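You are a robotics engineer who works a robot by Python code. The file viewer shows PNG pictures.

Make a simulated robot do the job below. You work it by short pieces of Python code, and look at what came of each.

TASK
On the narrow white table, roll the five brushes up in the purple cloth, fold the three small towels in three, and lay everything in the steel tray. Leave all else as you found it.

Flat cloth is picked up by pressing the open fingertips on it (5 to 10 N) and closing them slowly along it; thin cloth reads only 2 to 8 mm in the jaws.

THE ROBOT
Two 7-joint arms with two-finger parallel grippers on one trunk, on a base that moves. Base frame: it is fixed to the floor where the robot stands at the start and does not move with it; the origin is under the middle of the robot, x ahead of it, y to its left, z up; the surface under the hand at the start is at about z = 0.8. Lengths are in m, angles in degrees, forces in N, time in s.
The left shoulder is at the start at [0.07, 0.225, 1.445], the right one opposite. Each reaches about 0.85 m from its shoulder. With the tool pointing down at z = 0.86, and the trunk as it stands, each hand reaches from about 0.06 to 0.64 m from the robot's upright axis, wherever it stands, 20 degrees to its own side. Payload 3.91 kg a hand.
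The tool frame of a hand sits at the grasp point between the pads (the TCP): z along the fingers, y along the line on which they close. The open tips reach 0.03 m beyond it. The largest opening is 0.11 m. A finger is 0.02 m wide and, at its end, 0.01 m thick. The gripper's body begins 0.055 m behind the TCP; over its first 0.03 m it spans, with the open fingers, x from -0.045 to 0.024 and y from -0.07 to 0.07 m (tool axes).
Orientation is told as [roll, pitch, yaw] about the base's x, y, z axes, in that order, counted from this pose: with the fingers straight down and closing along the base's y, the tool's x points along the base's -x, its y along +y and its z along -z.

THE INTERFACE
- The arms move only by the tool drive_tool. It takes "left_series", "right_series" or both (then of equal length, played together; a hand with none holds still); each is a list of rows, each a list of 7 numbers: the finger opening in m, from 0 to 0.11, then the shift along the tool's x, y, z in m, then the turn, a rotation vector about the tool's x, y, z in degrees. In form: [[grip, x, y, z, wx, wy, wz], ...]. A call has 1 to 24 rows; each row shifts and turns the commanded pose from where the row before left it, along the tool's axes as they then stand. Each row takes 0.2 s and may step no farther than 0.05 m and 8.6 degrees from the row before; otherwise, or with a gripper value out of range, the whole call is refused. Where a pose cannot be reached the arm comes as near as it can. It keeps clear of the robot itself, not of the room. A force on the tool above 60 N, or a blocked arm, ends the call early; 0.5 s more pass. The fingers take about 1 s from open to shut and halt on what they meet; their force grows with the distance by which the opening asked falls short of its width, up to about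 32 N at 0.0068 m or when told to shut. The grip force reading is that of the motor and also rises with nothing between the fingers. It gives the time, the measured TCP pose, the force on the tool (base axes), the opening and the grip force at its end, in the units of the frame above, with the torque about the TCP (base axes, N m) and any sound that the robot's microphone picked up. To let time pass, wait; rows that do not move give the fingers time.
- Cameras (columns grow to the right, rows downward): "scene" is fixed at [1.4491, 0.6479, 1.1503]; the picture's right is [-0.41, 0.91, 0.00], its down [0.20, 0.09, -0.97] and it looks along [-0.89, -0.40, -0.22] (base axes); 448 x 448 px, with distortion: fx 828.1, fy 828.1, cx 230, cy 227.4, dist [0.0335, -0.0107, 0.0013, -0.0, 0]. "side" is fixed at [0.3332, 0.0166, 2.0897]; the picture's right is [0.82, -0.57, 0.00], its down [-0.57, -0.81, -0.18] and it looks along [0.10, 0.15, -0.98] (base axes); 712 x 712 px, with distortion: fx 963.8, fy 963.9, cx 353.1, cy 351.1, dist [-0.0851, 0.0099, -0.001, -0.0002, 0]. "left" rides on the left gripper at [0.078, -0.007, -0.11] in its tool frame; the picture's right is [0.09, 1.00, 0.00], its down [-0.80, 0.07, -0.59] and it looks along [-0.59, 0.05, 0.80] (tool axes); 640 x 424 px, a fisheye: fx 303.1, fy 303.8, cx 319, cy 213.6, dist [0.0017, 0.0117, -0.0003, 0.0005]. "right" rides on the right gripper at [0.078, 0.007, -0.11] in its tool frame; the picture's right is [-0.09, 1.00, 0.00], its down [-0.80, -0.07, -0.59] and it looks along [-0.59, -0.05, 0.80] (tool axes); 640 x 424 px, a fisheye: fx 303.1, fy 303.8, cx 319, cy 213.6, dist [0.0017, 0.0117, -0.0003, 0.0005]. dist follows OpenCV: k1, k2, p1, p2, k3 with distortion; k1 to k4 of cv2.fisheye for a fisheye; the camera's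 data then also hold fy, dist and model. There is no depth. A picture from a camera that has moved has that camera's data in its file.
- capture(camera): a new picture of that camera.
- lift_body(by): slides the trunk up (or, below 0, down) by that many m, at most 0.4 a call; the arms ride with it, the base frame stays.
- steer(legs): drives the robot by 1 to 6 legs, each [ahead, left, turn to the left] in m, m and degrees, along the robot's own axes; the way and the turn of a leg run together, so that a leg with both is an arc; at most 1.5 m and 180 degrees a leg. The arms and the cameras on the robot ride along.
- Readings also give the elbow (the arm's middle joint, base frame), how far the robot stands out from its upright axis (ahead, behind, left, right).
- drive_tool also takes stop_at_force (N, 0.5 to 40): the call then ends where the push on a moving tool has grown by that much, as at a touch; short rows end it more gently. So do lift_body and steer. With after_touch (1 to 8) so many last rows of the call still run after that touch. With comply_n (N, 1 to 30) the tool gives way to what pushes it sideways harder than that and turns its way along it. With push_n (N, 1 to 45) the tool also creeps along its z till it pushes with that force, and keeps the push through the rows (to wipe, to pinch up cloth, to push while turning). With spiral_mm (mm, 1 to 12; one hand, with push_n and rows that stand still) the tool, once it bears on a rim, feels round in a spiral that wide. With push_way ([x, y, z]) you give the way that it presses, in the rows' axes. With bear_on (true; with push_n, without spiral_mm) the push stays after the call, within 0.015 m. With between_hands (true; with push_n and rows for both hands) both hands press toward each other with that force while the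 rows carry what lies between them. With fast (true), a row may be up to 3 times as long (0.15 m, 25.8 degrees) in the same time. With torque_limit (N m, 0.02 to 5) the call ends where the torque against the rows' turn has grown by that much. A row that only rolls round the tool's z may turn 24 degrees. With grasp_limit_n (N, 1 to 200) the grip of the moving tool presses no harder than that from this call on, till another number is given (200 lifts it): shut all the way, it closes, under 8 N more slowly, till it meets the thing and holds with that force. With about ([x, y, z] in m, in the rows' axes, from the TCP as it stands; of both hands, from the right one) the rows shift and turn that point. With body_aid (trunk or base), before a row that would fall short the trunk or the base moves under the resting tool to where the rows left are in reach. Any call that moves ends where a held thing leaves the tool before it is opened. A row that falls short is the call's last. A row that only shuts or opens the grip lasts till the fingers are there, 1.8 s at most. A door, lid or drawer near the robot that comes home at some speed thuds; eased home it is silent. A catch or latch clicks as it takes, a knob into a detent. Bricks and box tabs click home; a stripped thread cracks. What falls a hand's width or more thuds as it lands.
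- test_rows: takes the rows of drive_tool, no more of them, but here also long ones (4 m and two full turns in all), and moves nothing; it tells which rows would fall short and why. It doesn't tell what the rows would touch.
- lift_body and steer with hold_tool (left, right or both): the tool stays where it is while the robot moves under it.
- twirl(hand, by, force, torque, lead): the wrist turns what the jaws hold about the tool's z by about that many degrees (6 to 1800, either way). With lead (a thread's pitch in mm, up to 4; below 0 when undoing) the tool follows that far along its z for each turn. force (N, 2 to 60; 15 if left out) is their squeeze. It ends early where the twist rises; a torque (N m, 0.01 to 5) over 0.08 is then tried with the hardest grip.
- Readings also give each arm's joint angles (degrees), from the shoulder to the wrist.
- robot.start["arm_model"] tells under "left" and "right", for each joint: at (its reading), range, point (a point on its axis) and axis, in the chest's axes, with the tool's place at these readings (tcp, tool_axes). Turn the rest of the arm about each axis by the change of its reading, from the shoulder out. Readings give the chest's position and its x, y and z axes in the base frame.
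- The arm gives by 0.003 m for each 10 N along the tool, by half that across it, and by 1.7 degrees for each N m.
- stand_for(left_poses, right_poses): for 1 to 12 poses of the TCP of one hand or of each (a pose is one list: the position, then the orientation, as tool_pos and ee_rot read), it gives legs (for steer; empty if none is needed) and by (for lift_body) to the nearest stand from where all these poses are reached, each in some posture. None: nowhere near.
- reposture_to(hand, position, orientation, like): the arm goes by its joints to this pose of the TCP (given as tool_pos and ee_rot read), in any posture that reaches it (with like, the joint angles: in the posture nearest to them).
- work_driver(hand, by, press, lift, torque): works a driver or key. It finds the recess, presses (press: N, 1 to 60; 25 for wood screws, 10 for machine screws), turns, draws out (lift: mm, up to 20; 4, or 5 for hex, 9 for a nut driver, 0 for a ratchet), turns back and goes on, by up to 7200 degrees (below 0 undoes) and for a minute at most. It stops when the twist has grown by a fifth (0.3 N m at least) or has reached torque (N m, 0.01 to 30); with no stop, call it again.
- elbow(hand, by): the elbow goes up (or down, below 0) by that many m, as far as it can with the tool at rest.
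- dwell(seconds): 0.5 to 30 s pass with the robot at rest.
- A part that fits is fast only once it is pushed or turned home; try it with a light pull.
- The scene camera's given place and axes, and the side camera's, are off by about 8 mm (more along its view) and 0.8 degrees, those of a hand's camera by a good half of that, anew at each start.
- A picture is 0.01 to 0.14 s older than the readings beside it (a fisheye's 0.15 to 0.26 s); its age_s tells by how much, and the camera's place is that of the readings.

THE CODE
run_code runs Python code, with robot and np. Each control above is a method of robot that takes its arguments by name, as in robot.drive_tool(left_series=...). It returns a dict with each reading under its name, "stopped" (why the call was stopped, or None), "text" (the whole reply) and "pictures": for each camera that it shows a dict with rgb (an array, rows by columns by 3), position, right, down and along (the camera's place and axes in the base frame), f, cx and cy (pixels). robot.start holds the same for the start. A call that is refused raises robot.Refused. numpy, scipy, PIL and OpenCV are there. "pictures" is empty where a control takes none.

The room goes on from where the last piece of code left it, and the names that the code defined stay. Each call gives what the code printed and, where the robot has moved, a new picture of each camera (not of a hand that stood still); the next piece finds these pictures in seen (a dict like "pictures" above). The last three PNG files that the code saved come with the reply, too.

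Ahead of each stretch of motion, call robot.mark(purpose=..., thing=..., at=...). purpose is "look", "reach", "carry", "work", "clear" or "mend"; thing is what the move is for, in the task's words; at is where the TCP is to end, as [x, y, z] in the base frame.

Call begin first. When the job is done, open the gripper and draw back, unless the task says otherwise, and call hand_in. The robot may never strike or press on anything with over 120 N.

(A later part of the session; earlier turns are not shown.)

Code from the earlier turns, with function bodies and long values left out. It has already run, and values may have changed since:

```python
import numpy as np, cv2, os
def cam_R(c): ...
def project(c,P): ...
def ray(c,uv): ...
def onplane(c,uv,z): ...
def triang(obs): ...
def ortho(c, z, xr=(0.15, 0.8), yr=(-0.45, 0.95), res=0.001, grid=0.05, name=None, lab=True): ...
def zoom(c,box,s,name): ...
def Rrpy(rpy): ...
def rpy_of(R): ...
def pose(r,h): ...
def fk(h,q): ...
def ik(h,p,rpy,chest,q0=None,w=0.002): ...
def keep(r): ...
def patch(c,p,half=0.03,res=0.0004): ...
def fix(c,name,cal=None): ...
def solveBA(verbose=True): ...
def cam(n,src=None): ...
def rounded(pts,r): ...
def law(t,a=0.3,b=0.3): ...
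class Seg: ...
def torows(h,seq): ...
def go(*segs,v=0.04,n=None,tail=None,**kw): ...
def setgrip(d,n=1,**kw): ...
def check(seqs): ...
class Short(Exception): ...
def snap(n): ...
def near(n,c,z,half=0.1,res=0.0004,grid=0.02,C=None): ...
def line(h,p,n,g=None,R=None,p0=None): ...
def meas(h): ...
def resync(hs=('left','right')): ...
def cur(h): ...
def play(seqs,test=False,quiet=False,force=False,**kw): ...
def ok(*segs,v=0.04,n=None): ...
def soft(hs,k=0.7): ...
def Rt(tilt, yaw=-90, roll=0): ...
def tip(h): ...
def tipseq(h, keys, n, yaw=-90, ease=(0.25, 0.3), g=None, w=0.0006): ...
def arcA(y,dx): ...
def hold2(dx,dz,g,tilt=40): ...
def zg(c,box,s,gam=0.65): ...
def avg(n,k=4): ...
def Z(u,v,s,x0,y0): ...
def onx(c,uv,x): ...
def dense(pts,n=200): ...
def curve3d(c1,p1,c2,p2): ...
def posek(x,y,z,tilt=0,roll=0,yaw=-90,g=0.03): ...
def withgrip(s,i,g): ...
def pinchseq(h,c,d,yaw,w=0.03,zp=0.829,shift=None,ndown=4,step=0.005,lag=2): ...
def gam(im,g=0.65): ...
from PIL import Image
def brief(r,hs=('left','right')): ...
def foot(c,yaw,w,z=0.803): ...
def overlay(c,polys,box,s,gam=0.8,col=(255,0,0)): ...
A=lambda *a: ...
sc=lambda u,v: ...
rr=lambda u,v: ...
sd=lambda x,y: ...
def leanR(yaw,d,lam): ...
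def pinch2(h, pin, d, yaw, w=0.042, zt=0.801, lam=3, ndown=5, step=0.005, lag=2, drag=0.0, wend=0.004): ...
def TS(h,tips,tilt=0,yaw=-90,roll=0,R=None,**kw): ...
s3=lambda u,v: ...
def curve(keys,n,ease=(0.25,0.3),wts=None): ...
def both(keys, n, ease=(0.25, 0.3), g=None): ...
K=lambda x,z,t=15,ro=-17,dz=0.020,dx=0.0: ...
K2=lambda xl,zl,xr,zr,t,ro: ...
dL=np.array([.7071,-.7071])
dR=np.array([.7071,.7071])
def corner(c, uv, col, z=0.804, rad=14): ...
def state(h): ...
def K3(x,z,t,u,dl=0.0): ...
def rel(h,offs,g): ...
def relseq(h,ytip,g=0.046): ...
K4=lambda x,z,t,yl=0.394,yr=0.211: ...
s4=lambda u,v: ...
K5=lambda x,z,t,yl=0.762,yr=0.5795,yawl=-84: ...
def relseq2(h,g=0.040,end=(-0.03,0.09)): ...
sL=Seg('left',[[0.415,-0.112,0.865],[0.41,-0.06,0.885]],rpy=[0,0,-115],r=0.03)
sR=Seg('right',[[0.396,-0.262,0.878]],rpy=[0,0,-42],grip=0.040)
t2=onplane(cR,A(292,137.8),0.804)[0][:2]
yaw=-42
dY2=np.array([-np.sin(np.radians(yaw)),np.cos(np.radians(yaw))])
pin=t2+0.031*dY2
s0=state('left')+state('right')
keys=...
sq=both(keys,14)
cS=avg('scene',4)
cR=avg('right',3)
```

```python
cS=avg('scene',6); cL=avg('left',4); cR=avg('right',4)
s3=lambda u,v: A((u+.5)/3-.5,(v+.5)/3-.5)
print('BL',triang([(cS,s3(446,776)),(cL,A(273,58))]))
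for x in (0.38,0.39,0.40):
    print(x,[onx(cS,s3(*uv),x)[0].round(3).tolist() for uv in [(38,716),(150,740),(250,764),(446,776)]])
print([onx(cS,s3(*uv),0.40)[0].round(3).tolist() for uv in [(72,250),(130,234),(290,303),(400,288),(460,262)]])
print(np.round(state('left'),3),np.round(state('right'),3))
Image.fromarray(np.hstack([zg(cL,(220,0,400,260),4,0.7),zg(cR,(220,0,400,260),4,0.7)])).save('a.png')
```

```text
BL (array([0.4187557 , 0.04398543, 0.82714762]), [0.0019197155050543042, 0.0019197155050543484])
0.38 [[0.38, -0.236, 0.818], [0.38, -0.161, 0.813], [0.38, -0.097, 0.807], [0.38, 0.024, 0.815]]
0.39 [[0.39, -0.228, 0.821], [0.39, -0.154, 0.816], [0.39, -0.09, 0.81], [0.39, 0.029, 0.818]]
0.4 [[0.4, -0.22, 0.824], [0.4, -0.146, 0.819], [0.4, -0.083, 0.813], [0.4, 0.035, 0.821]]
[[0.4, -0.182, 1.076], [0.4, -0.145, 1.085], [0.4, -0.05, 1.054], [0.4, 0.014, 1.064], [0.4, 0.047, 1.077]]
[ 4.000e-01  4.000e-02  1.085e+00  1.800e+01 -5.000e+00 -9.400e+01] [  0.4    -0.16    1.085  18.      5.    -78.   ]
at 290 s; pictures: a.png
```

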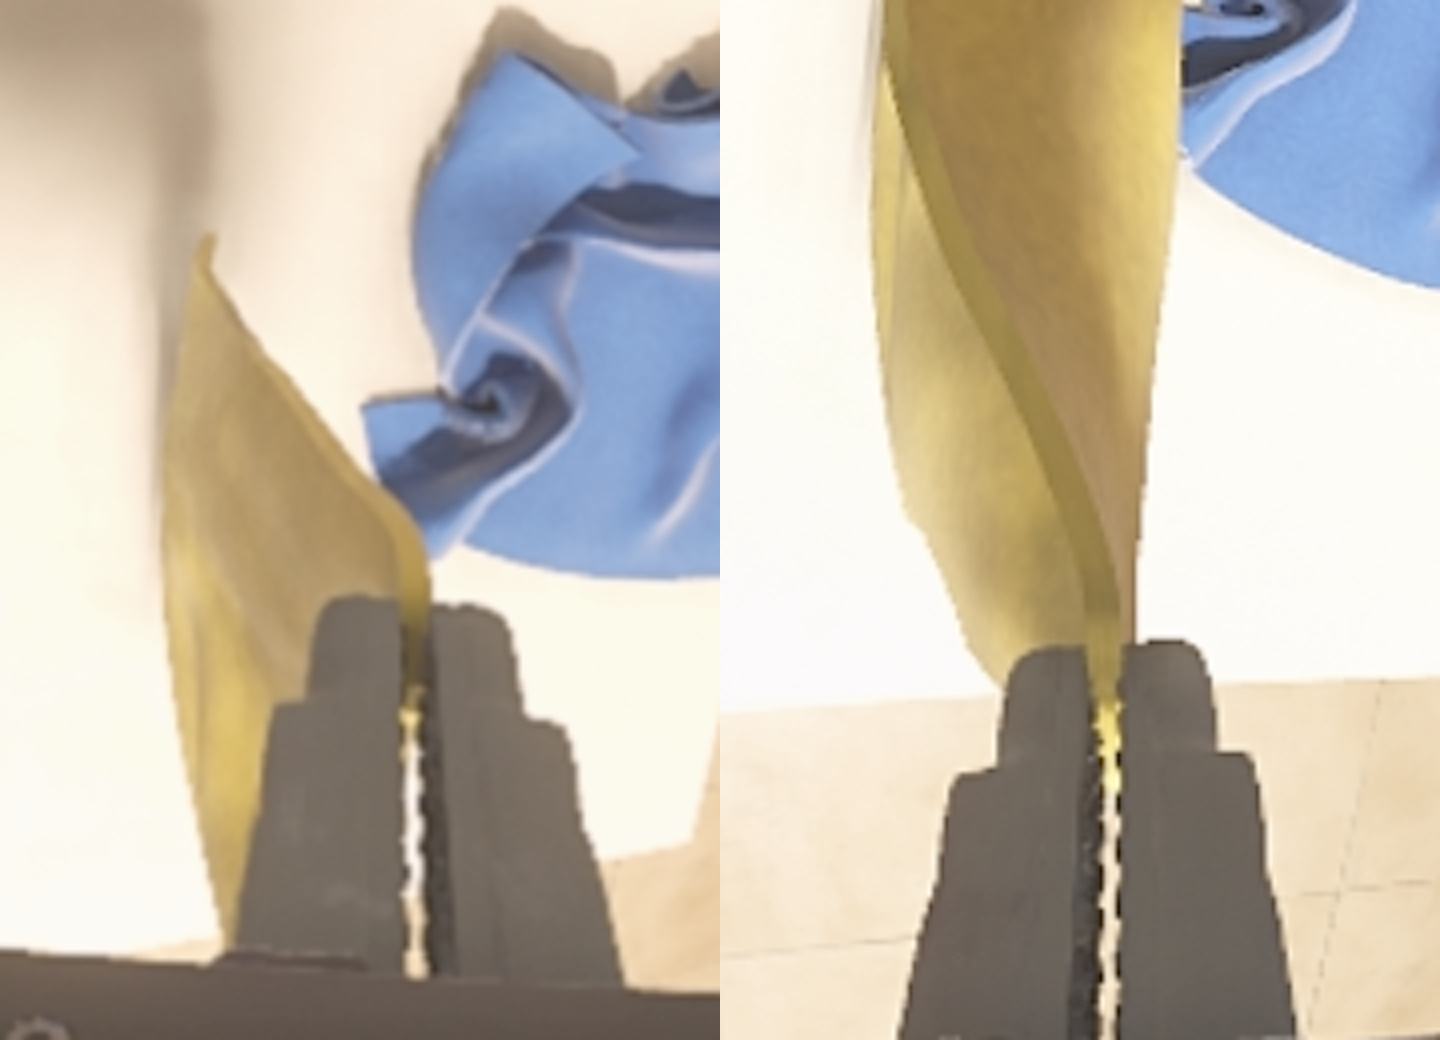

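```python
robot.mark(purpose='carry',thing='yellow towel',at=[0.39,0.30,1.11])
r=keep(robot.steer(legs=[[0.004,0.355,-1.2]])); resync(); brief(r)
s0=state('left')+state('right'); print(np.round(s0,3).tolist())
yc=(s0[1]+s0[7])/2
KY=lambda x,z,t=16,hw=0.110,ro=0:[x,yc+hw,z,t,-ro,-92, x,yc-hw,z,t,ro,-80]
keys=[s0,KY(0.372,1.078,hw=0.107,ro=2),KY(0.361,1.058),KY(0.387,1.039),KY(0.45,0.98),KY(0.545,0.887)]
sq=both(keys,18); print(check(sq))
cS=avg('scene',4)
Image.fromarray(zg(cS,(148,20,448,340),3,0.8)).save('b.png')
```

```text
L [0.3954 0.3801 1.1107] [17.9, -3.5, -95.7] F [-0.4, -1.2, -2.6] w 0.0025 gf 32.0 q [ -13   -6  -13  129  -37 -102  -49]
R [0.3893 0.1758 1.1111] [18.4, 1.3, -80.5] F [-1.1, 0.3, 0.3] w 0.0026 gf 31.2 q [ -13    8  -20  133    0 -100  102]
 t 292.5 stopped None base [0.0039, 0.2992, -0.6] chest z 1.4347
[0.404, 0.377, 1.082, 17.462, -5.313, -95.965, 0.399, 0.178, 1.083, 17.925, 4.42, -80.013]
every row is in reach
at 293 s; pictures: scene, right, left, side, b.png
```

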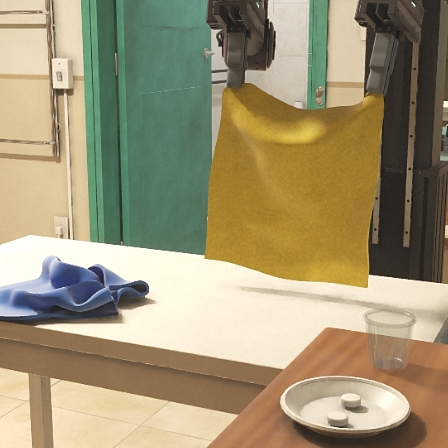

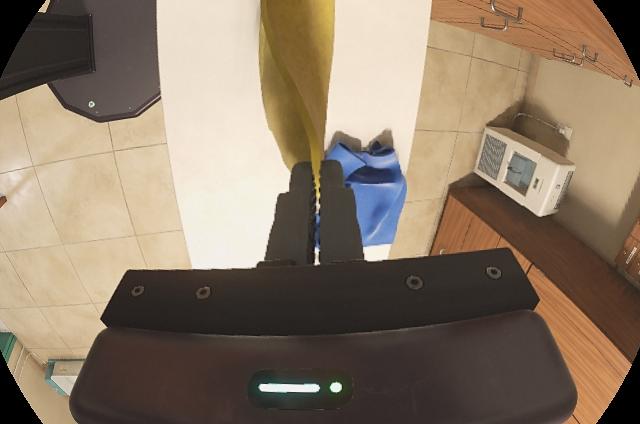

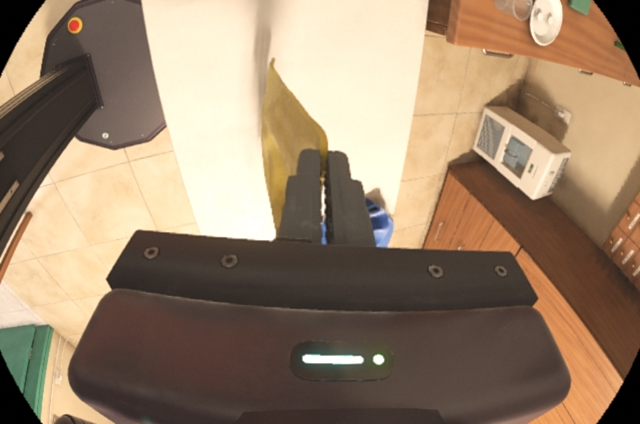

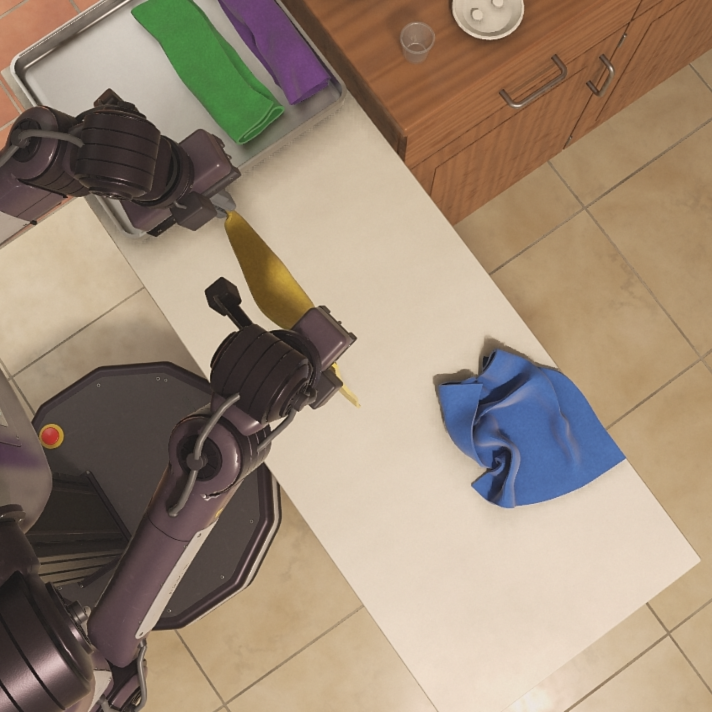

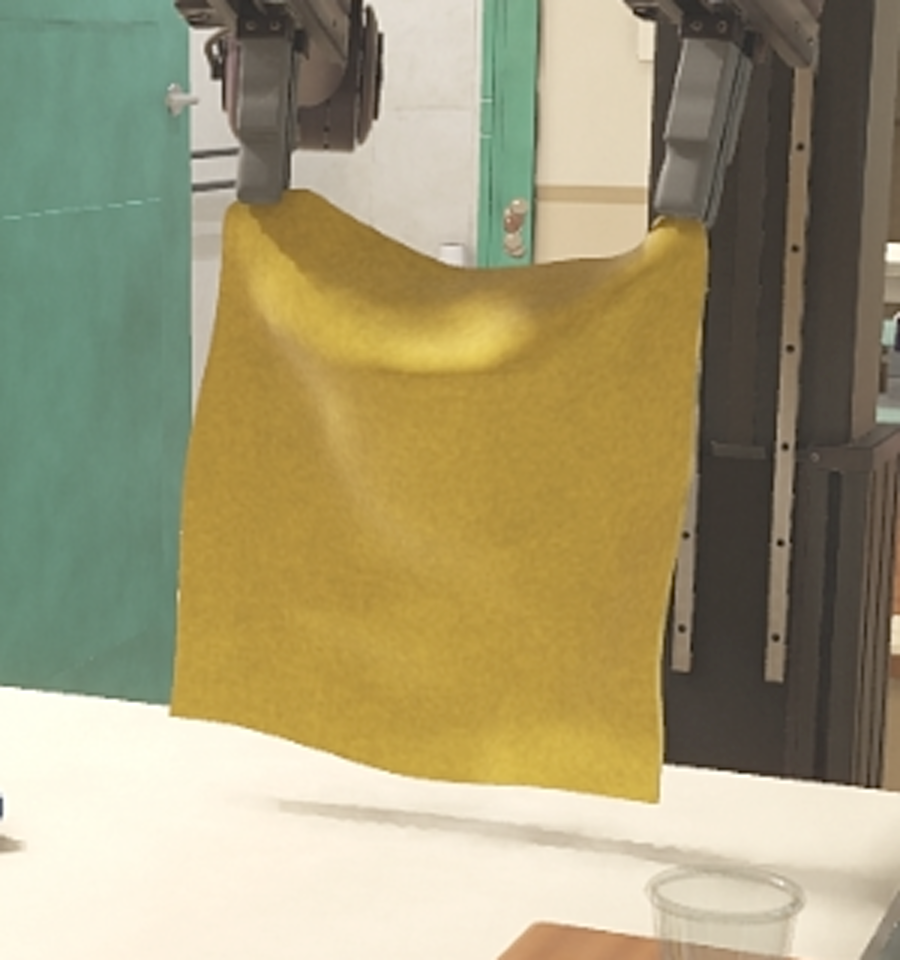

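```python
cS=avg('scene',6); cL=avg('left',4); cD=avg('side',4)
s3=lambda u,v: A(148+(u+.5)/3-.5,20+(v+.5)/3-.5)
BL=triang([(cS,s3(658,803)),(cL,A(273,58))]); BR=triang([(cS,s3(169,716)),(cD,A(360,406))]); print(BL,BR,np.linalg.norm(BL[0]-BR[0]))
print([onx(cS,s3(*uv),0.40)[0].round(3).tolist() for uv in [(225,210),(300,190),(470,268),(620,256),(705,225),(400,775)]])
```

```text
(array([0.42451771, 0.38123285, 0.82918886]), [0.0009487043819800773, 0.0009487043819799531]) (array([0.41751285, 0.13909196, 0.83791285]), [0.0012597820539203184, 0.0012597820539203394]) 0.2423992315021682
[[0.4, 0.158, 1.078], [0.4, 0.195, 1.088], [0.4, 0.278, 1.056], [0.4, 0.346, 1.064], [0.4, 0.382, 1.079], [0.4, 0.25, 0.818]]
at 293 s; pictures: none, as the robot has not moved
```

```python
yc=0.283
KY=lambda x,z,t=16,hw=0.111,ro=0,dz=0.006:[x,yc+hw,z+dz,t,-ro,-92, x,yc-hw,z,t,ro,-80]
keys=[s0,KY(0.372,1.076,hw=0.108,ro=2,dz=0.004),KY(0.359,1.052),KY(0.386,1.033),KY(0.45,0.974),KY(0.545,0.882)]
sq=both(keys,18)
robot.mark(purpose='work',thing='yellow towel',at=[0.537,0.283,0.912])
r=play(sq)
cS=avg('scene',4); cD=avg('side',4); cL=avg('left',3); cR=avg('right',3)
Image.fromarray(zg(cS,(148,160,448,360),4,0.8)).save('b.png')
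ortho(cD,0.804,xr=(0.30,0.66),yr=(0.10,0.50),res=0.0005,grid=0.05,name='c.png');
```

```text
L [0.5368 0.3954 0.9167] [16.1, 0.4, -92.1] F [-1.3, -1.4, -3.1] w 0.0025 gf 32.6 q [ 16  11 -30  77 -28 -69 -35]
R [0.537  0.1742 0.9113] [15.8, -2.7, -80.3] F [-0.4, 2.0, 0.9] w 0.0026 gf 31.6 q [  9   4 -20  79  -4 -70 103]
 t 297.3 stopped None base [0.004, 0.2996, -0.6] chest z 1.4345
   miss left [ 0.1  1.4 -0.1]
   miss right [0.3 2.2 0.5]
at 297 s; pictures: scene, right, left, side, b.png, c.png
```

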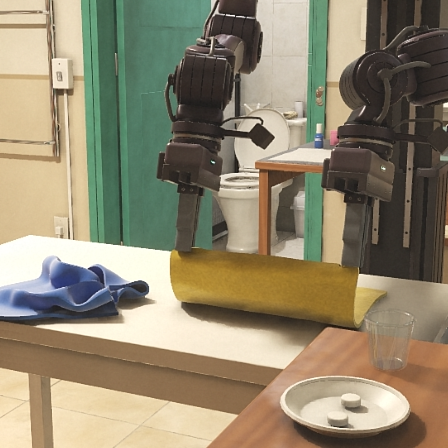

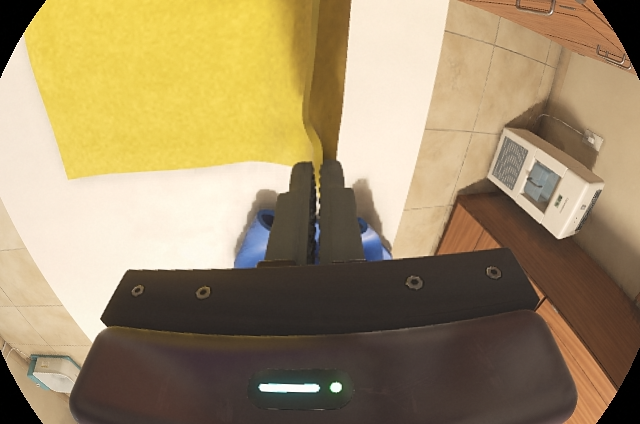

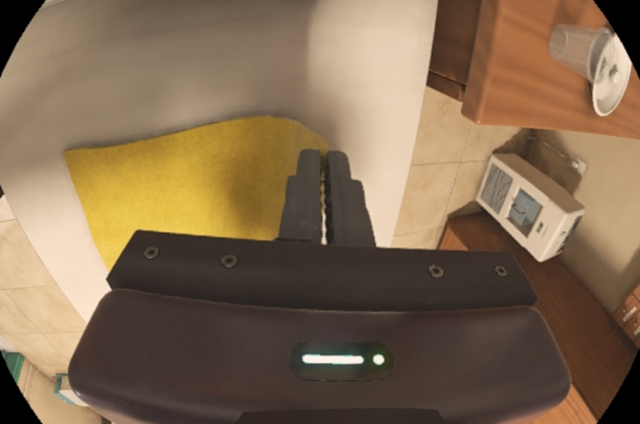

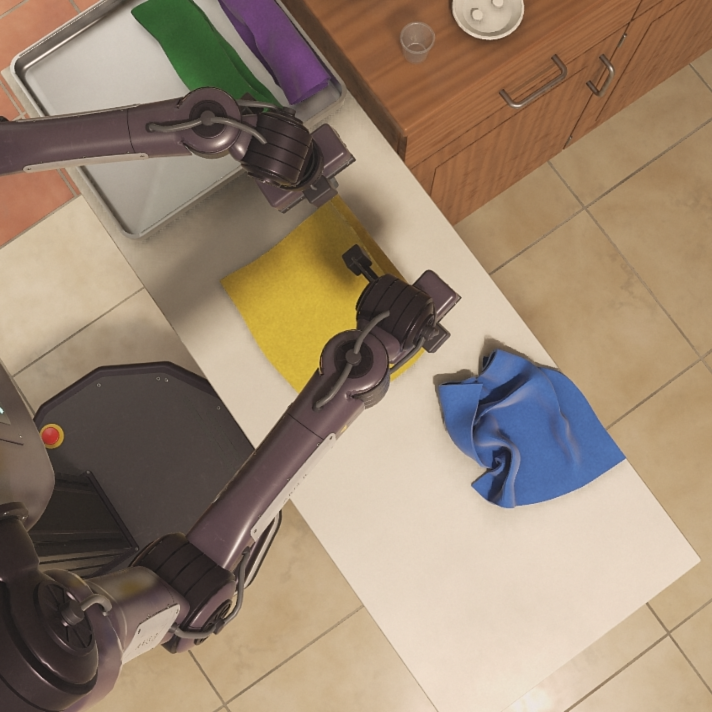

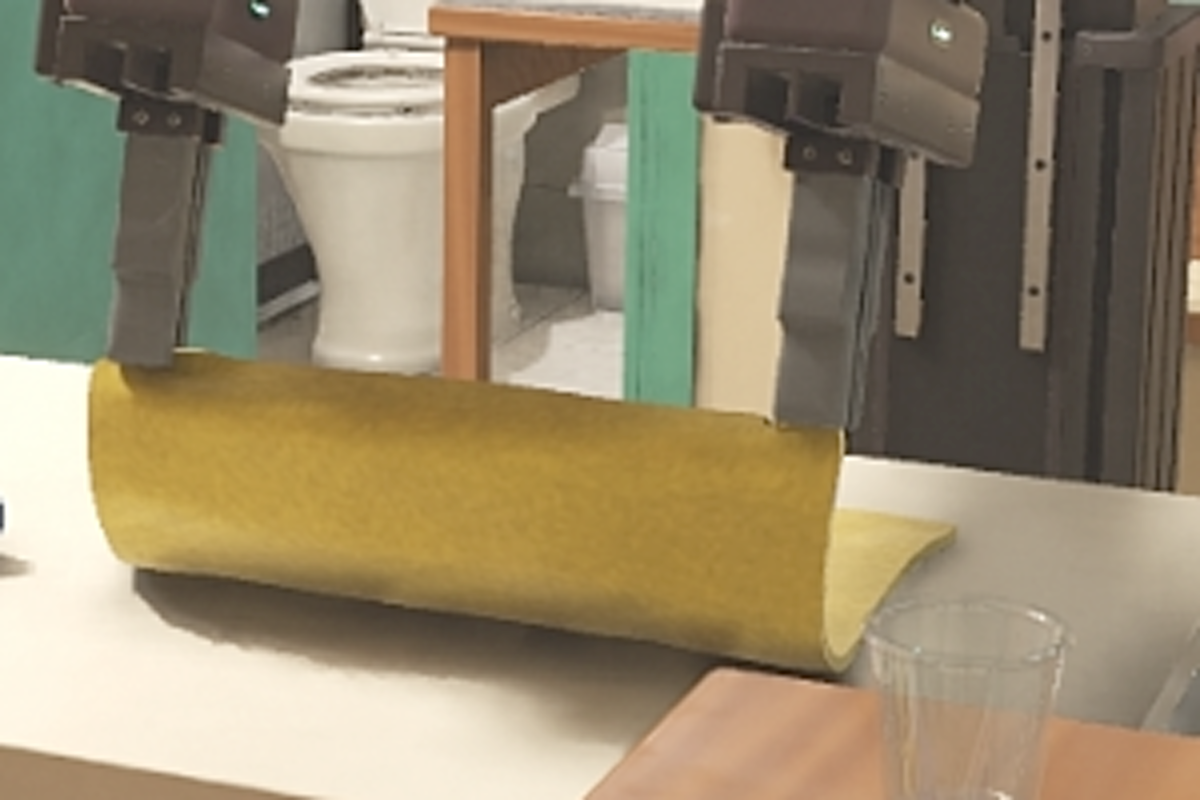

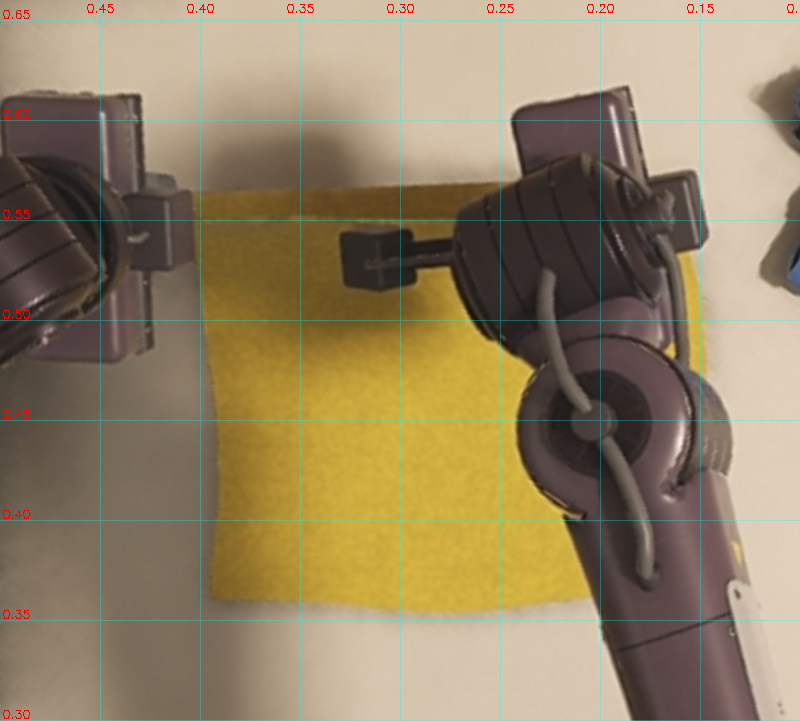

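```python
print('near corners',onplane(cL,A(64,151),0.804),onplane(cR,A(68,179),0.804),onplane(cD,A(220,280),0.804))
s0=state('left')+state('right')
K2=lambda xl,zl,xr,zr,t,u:[xl,0.394-0.008*u,zl,t,-3*u,-92, xr,0.172-0.007*u,zr,t,3*u,-80]
keys=[s0,K2(0.518,0.873,0.520,0.869,21,0.3),K2(0.492,0.849,0.496,0.846,28,0.7),K2(0.474,0.820,0.480,0.820,35,1)]
robot.mark(purpose='work',thing='yellow towel',at=[0.46,0.276,0.845])
r=play(both(keys,9))
cS=avg('scene',4); cD=avg('side',4)
Image.fromarray(zg(cS,(148,160,448,360),4,0.8)).save('b.png')
ortho(cD,0.808,xr=(0.30,0.66),yr=(0.10,0.50),res=0.0005,grid=0.05,name='c.png');
```

```text
near corners [[0.36070646 0.3935457  0.804     ]] [[0.36170903 0.14868106 0.804     ]] [[0.36203197 0.3947839  0.804     ]]
L [0.4567 0.3892 0.8443] [35.1, -2.2, -91.9] F [-1.1, -1.8, -1.3] w 0.0025 gf 31.9 q [ 10  26 -63  82  14 -45 -35]
R [0.4626 0.1661 0.8449] [35.1, -2.9, -81.8] F [-0.7, 3.1, 0.2] w 0.0026 gf 31.4 q [ -8  13 -30  83  11 -38 104]
 t 299.9 stopped None base [0.004, 0.2996, -0.6] chest z 1.4345
   miss left [-0.1  1.9 -0.2]
   miss right [-0.2  2.4  0.4]
at 300 s; pictures: scene, right, left, side, b.png, c.png
```

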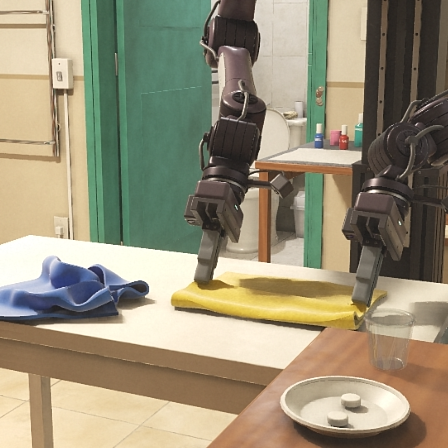

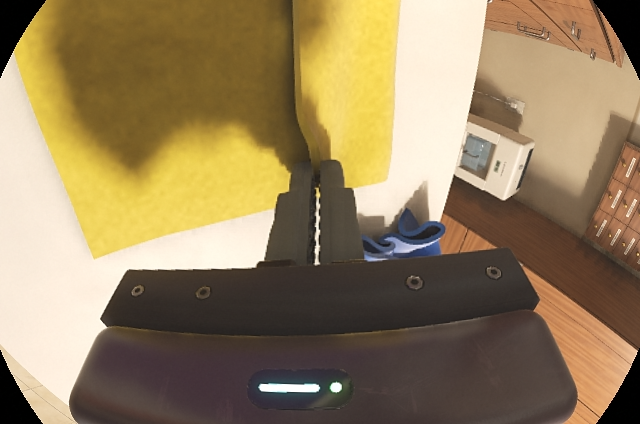

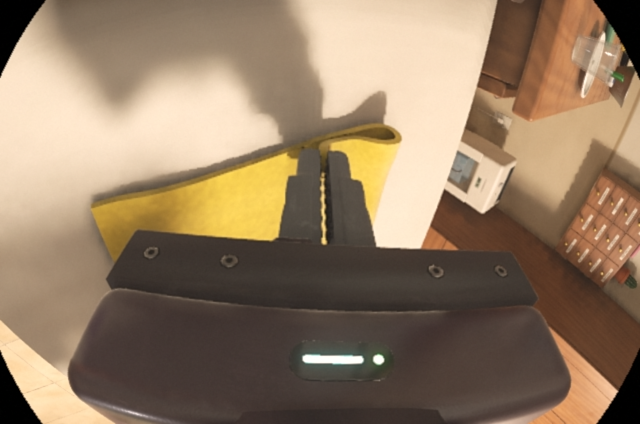

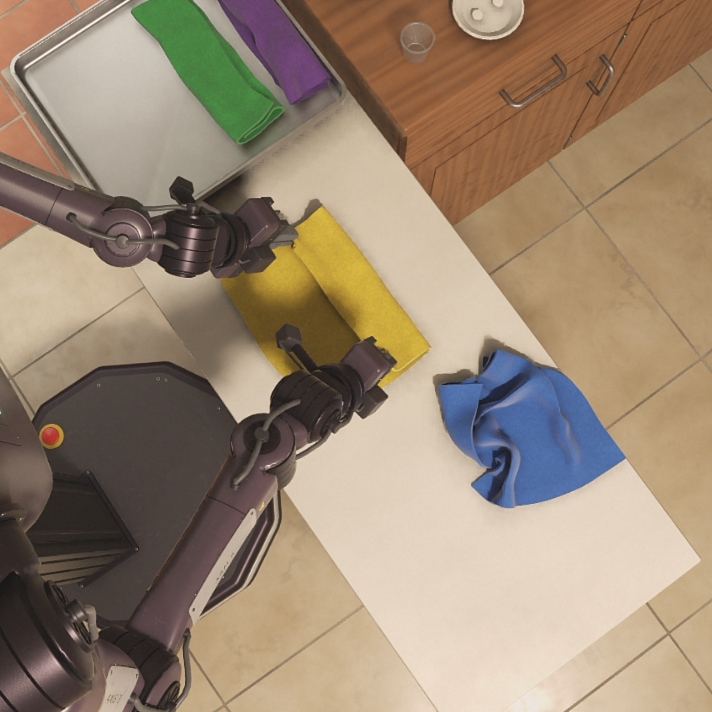

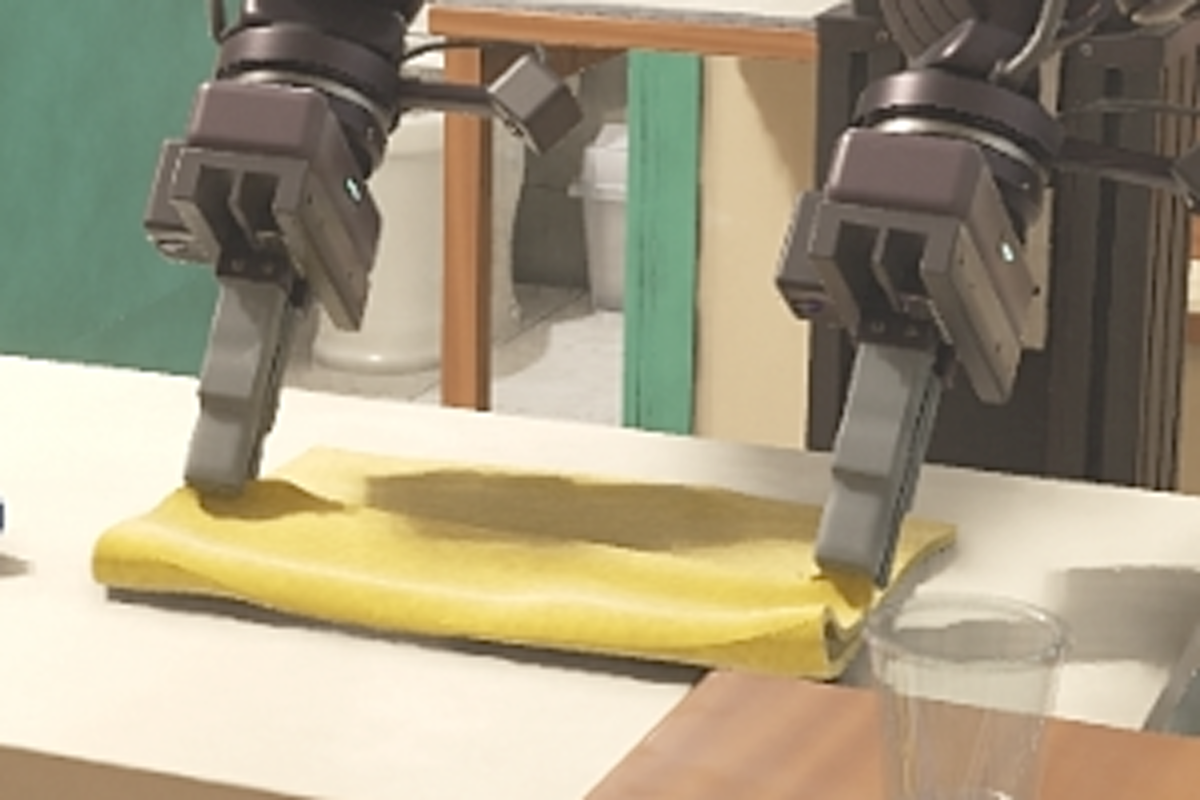

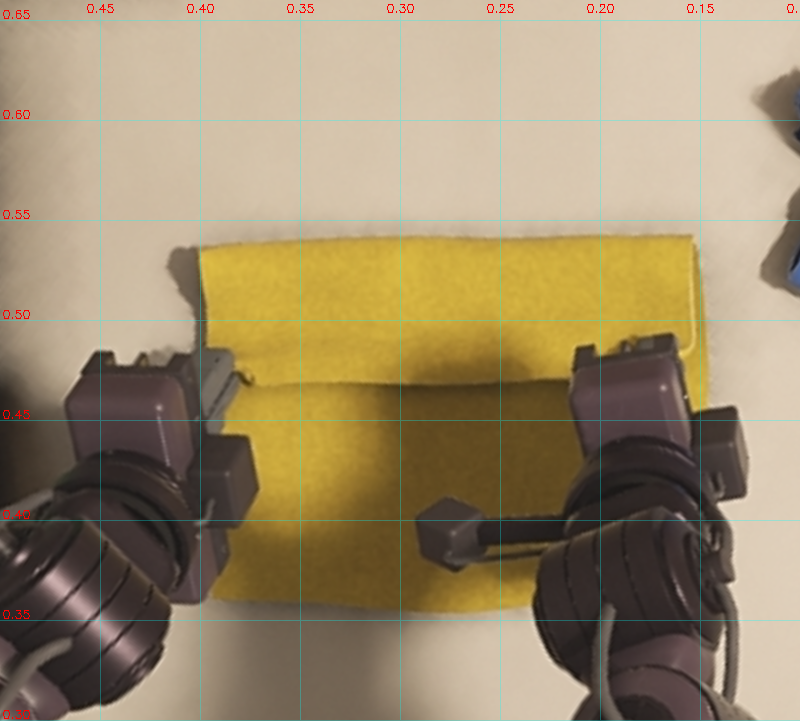

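```python
robot.mark(purpose='clear',thing='yellow towel',at=[0.37,0.272,0.868])
setgrip({'left':0.02,'right':0.02})
robot.mark(purpose='reach',thing='yellow towel near corners',at=[0.37,0.272,0.868])
cl=np.array([0.361,0.394])+0.012*dL; cr=np.array([0.362,0.149])+0.012*dR
pl,_=cur('left'); pr,_=cur('right')
sL=Seg('left',[pl+[-0.025,0.002,0.028],np.r_[cl,0.868]],rpy=[0,0,-135],grip=0.040,rot=(0.2,1),r=0.03,gat=0.15)
sR=Seg('right',[pr+[-0.025,-0.004,0.028],np.r_[cr,0.868]],rpy=[0,0,-45],grip=0.040,rot=(0.2,1),r=0.03,gat=0.15)
r=go(sL,sR,v=0.025)
cS=avg('scene',4); cD=avg('side',4); cL=avg('left',4); cR=avg('right',4)
Image.fromarray(np.hstack([zg(cL,(250,90,370,210),6,1.0),zg(cR,(250,90,370,210),6,1.0)])).save('a.png')
ortho(cD,0.808,xr=(0.30,0.66),yr=(0.10,0.50),res=0.0005,grid=0.05,name='c.png');
```

```text
L [0.4566 0.3887 0.8446] [35.0, -2.2, -91.9] F [-1.1, 0.1, -2.3] w 0.0205 gf 0.1 q [ 10  26 -63  82  14 -45 -35]
R [0.4625 0.1655 0.8452] [35.0, -3.0, -81.8] F [-0.5, 1.8, 0.1] w 0.0196 gf 0.0 q [ -8  13 -29  84  11 -38 104]
 t 300.9 stopped None base [0.004, 0.2996, -0.6] chest z 1.4345
    left_mean force [-1.27, -0.39, -2.05]
    right_mean force [-0.53, 2.27, 0.14]
L [0.3691 0.3866 0.8685] [0.3, 0.0, -135.3] F [-0.2, -0.8, -2.2] w 0.0405 gf 0.0 q [  8  18 -36  84 -63 -69 -37]
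R [0.3707 0.1589 0.8681] [-0.1, 0.0, -44.9] F [0.9, -1.5, 0.7] w 0.0396 gf 0.1 q [ -9   8 -15  92 -32 -79  92]
 t 303.4 stopped None base [0.004, 0.2996, -0.6] chest z 1.4345
   miss left [-0.4  1.1  0.5]
   miss right [0.2 1.4 0.1]
at 303 s; pictures: scene, right, left, side, a.png, c.png
```

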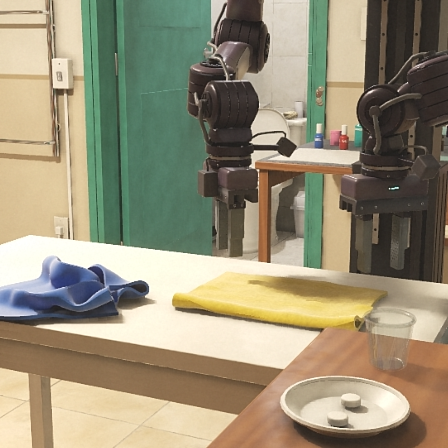

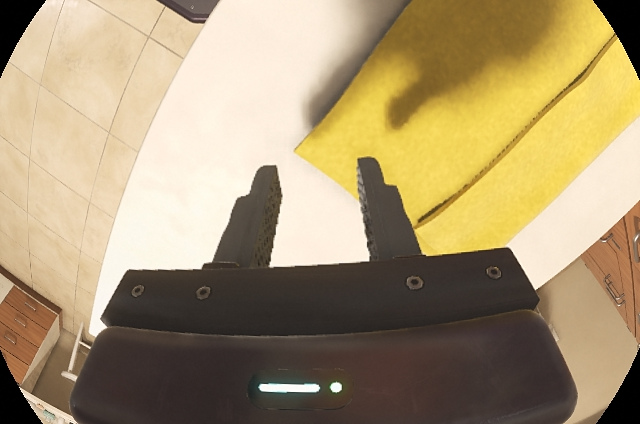

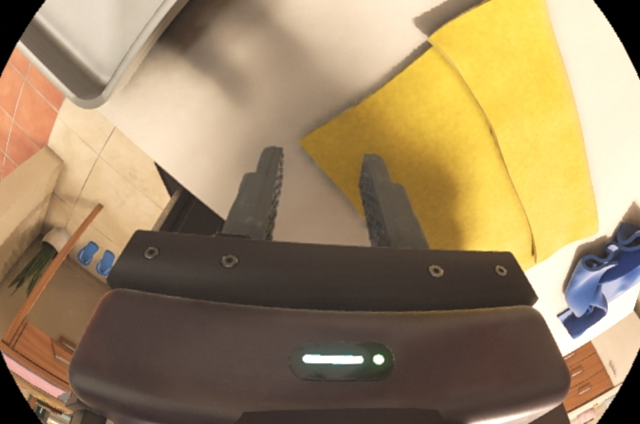

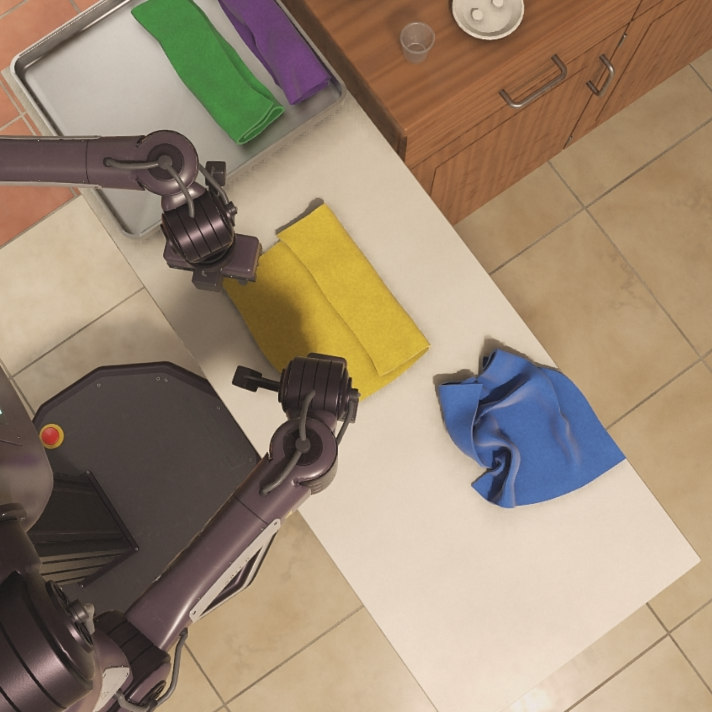

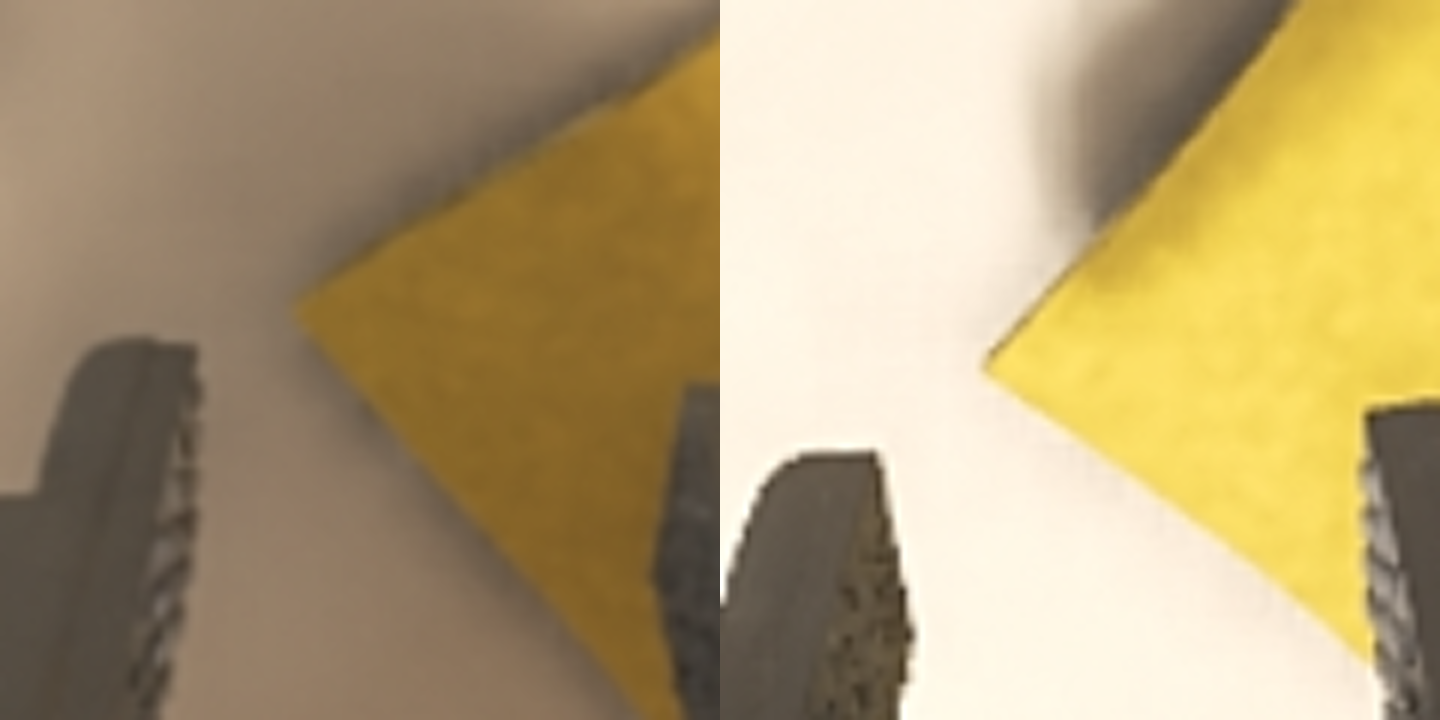

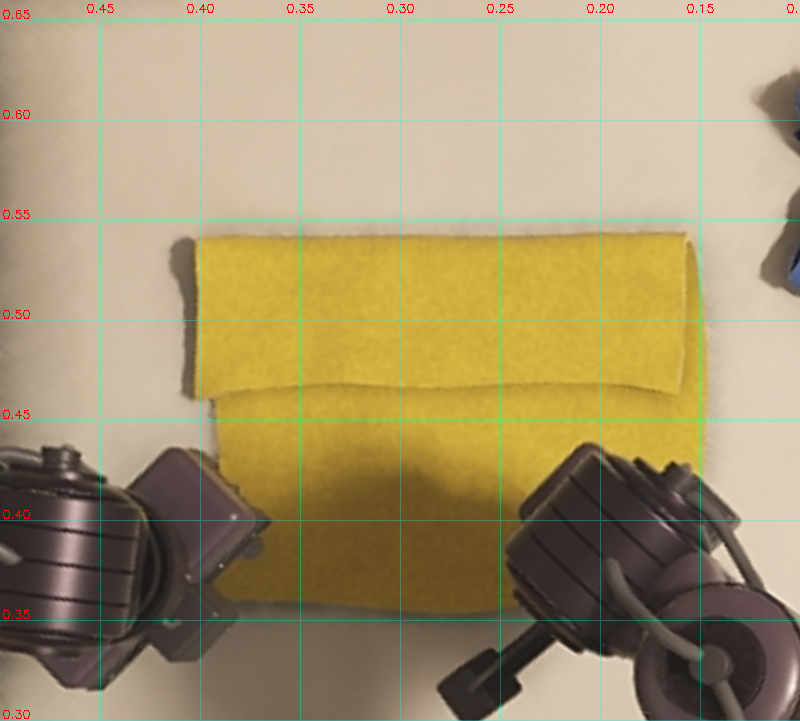

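```python
tL=onplane(cL,A(298.2,141.6),0.804)[0][:2]; tR=onplane(cR,A(293.3,150.9),0.804)[0][:2]; print(tL,tR)
pinL=tL+0.031*dL; pinR=tR+0.031*dR
pq={'left':pinch2('left',pinL,dL,-135,w=0.040,zt=0.8002,lam=4,ndown=4),'right':pinch2('right',pinR,dR,-45,w=0.040,zt=0.8006,lam=4,ndown=4)}
def fold2keys(s0,xc,xe,yl,yr,tend=-10):
    xs=(s0[0]+s0[6])/2; rad=(xe-xs)/2
    def k(x,z,t,u): return [x,s0[1]+(yl-s0[1])*u,z,t,-3,-135+45*u, x,s0[7]+(yr-s0[7])*u,z,t,3,-45-45*u]
    return [s0,k(xc-0.87*rad,0.803+0.45*rad,2,0.3),k(xc-0.52*rad,0.803+0.82*rad,0,0.65),k(xc,0.803+0.98*rad,0.3*tend,0.95),k(xc+0.55*rad,0.803+0.80*rad,0.65*tend,1),k(xe,0.823,tend,1)]
s0=[pinL[0]-.0014,pinL[1]+.0014,0.802,2.9,-2.8,-135,pinR[0]-.0014,pinR[1]-.0014,0.802,2.9,2.8,-45]
fq=both(fold2keys(s0,0.454,0.528,s0[1]+0.005,s0[7]-0.001),14,ease=(0.2,0.3))
print(check({h:pq[h][:4]+pq[h][-1:]+fq[h] for h in pq}))
```

```text
[0.35729222 0.39569031] [0.35867306 0.14784648]
every row is in reach
at 303 s; pictures: scene, side
```

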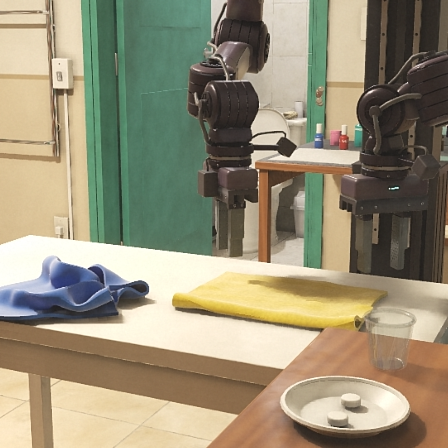

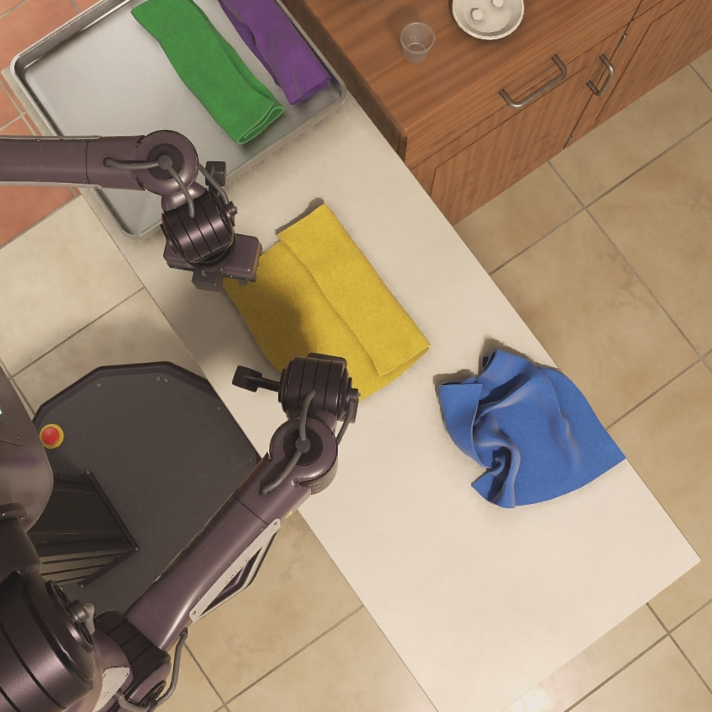

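```python
robot.mark(purpose='reach',thing='yellow towel near corners',at=[*pinL,0.831])
r=play(pq)
if min(r['left_gripper_width'],r['right_gripper_width'])>0.0018:
    soft(['left','right']); s0=state('left')+state('right')
    robot.mark(purpose='work',thing='yellow towel',at=[0.533,0.274,0.852])
    r=play(both(fold2keys(s0,0.453,0.527,s0[1]+0.008,s0[7]-0.001),14,ease=(0.2,0.3)))
cS=avg('scene',4); cD=avg('side',4); cL=avg('left',4); cR=avg('right',4)
Image.fromarray(zg(cS,(148,160,448,360),4,0.8)).save('b.png')
Image.fromarray(np.hstack([zg(cL,(200,0,420,260),3,0.7),zg(cR,(200,0,420,260),3,0.7)])).save('a.png')
ortho(cD,0.81,xr=(0.40,0.62),yr=(0.10,0.50),res=0.0005,grid=0.05,name='c.png');
```

```text
L [0.376  0.3781 0.833 ] [4.4, 0.0, -135.2] F [-1.8, 2.1, 6.8] w 0.0027 gf 25.1 q [ 11  21 -46  80 -46 -59 -45]
R [0.3779 0.1684 0.8332] [3.9, -0.1, -44.9] F [-2.2, -1.8, 8.7] w 0.0029 gf 22.5 q [ -6  11 -20  85 -28 -69  93]
 t 307.1 stopped None base [0.0039, 0.2996, -0.6] chest z 1.4345
   miss left [-0.3  1.4  3. ]
   miss right [0.2 1.5 2.8]
L [0.5323 0.3858 0.8502] [-9.9, -3.0, -90.0] F [-1.5, 0.3, -3.1] w 0.0026 gf 25.2 q [ 38  -3 -18  28 -41 -68 -37]
R [0.5326 0.1672 0.8511] [-9.9, 3.0, -90.0] F [1.1, -0.4, 1.0] w 0.0026 gf 21.8 q [ 28  -5  -5  42 -10 -79 106]
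 t 311.1 stopped None base [0.004, 0.2996, -0.6] chest z 1.435
   miss left [ 0.1  0.1 -2.3]
   miss right [ 0.4  0.4 -1.4]
at 311 s; pictures: scene, right, left, side, b.png, a.png, c.png
```

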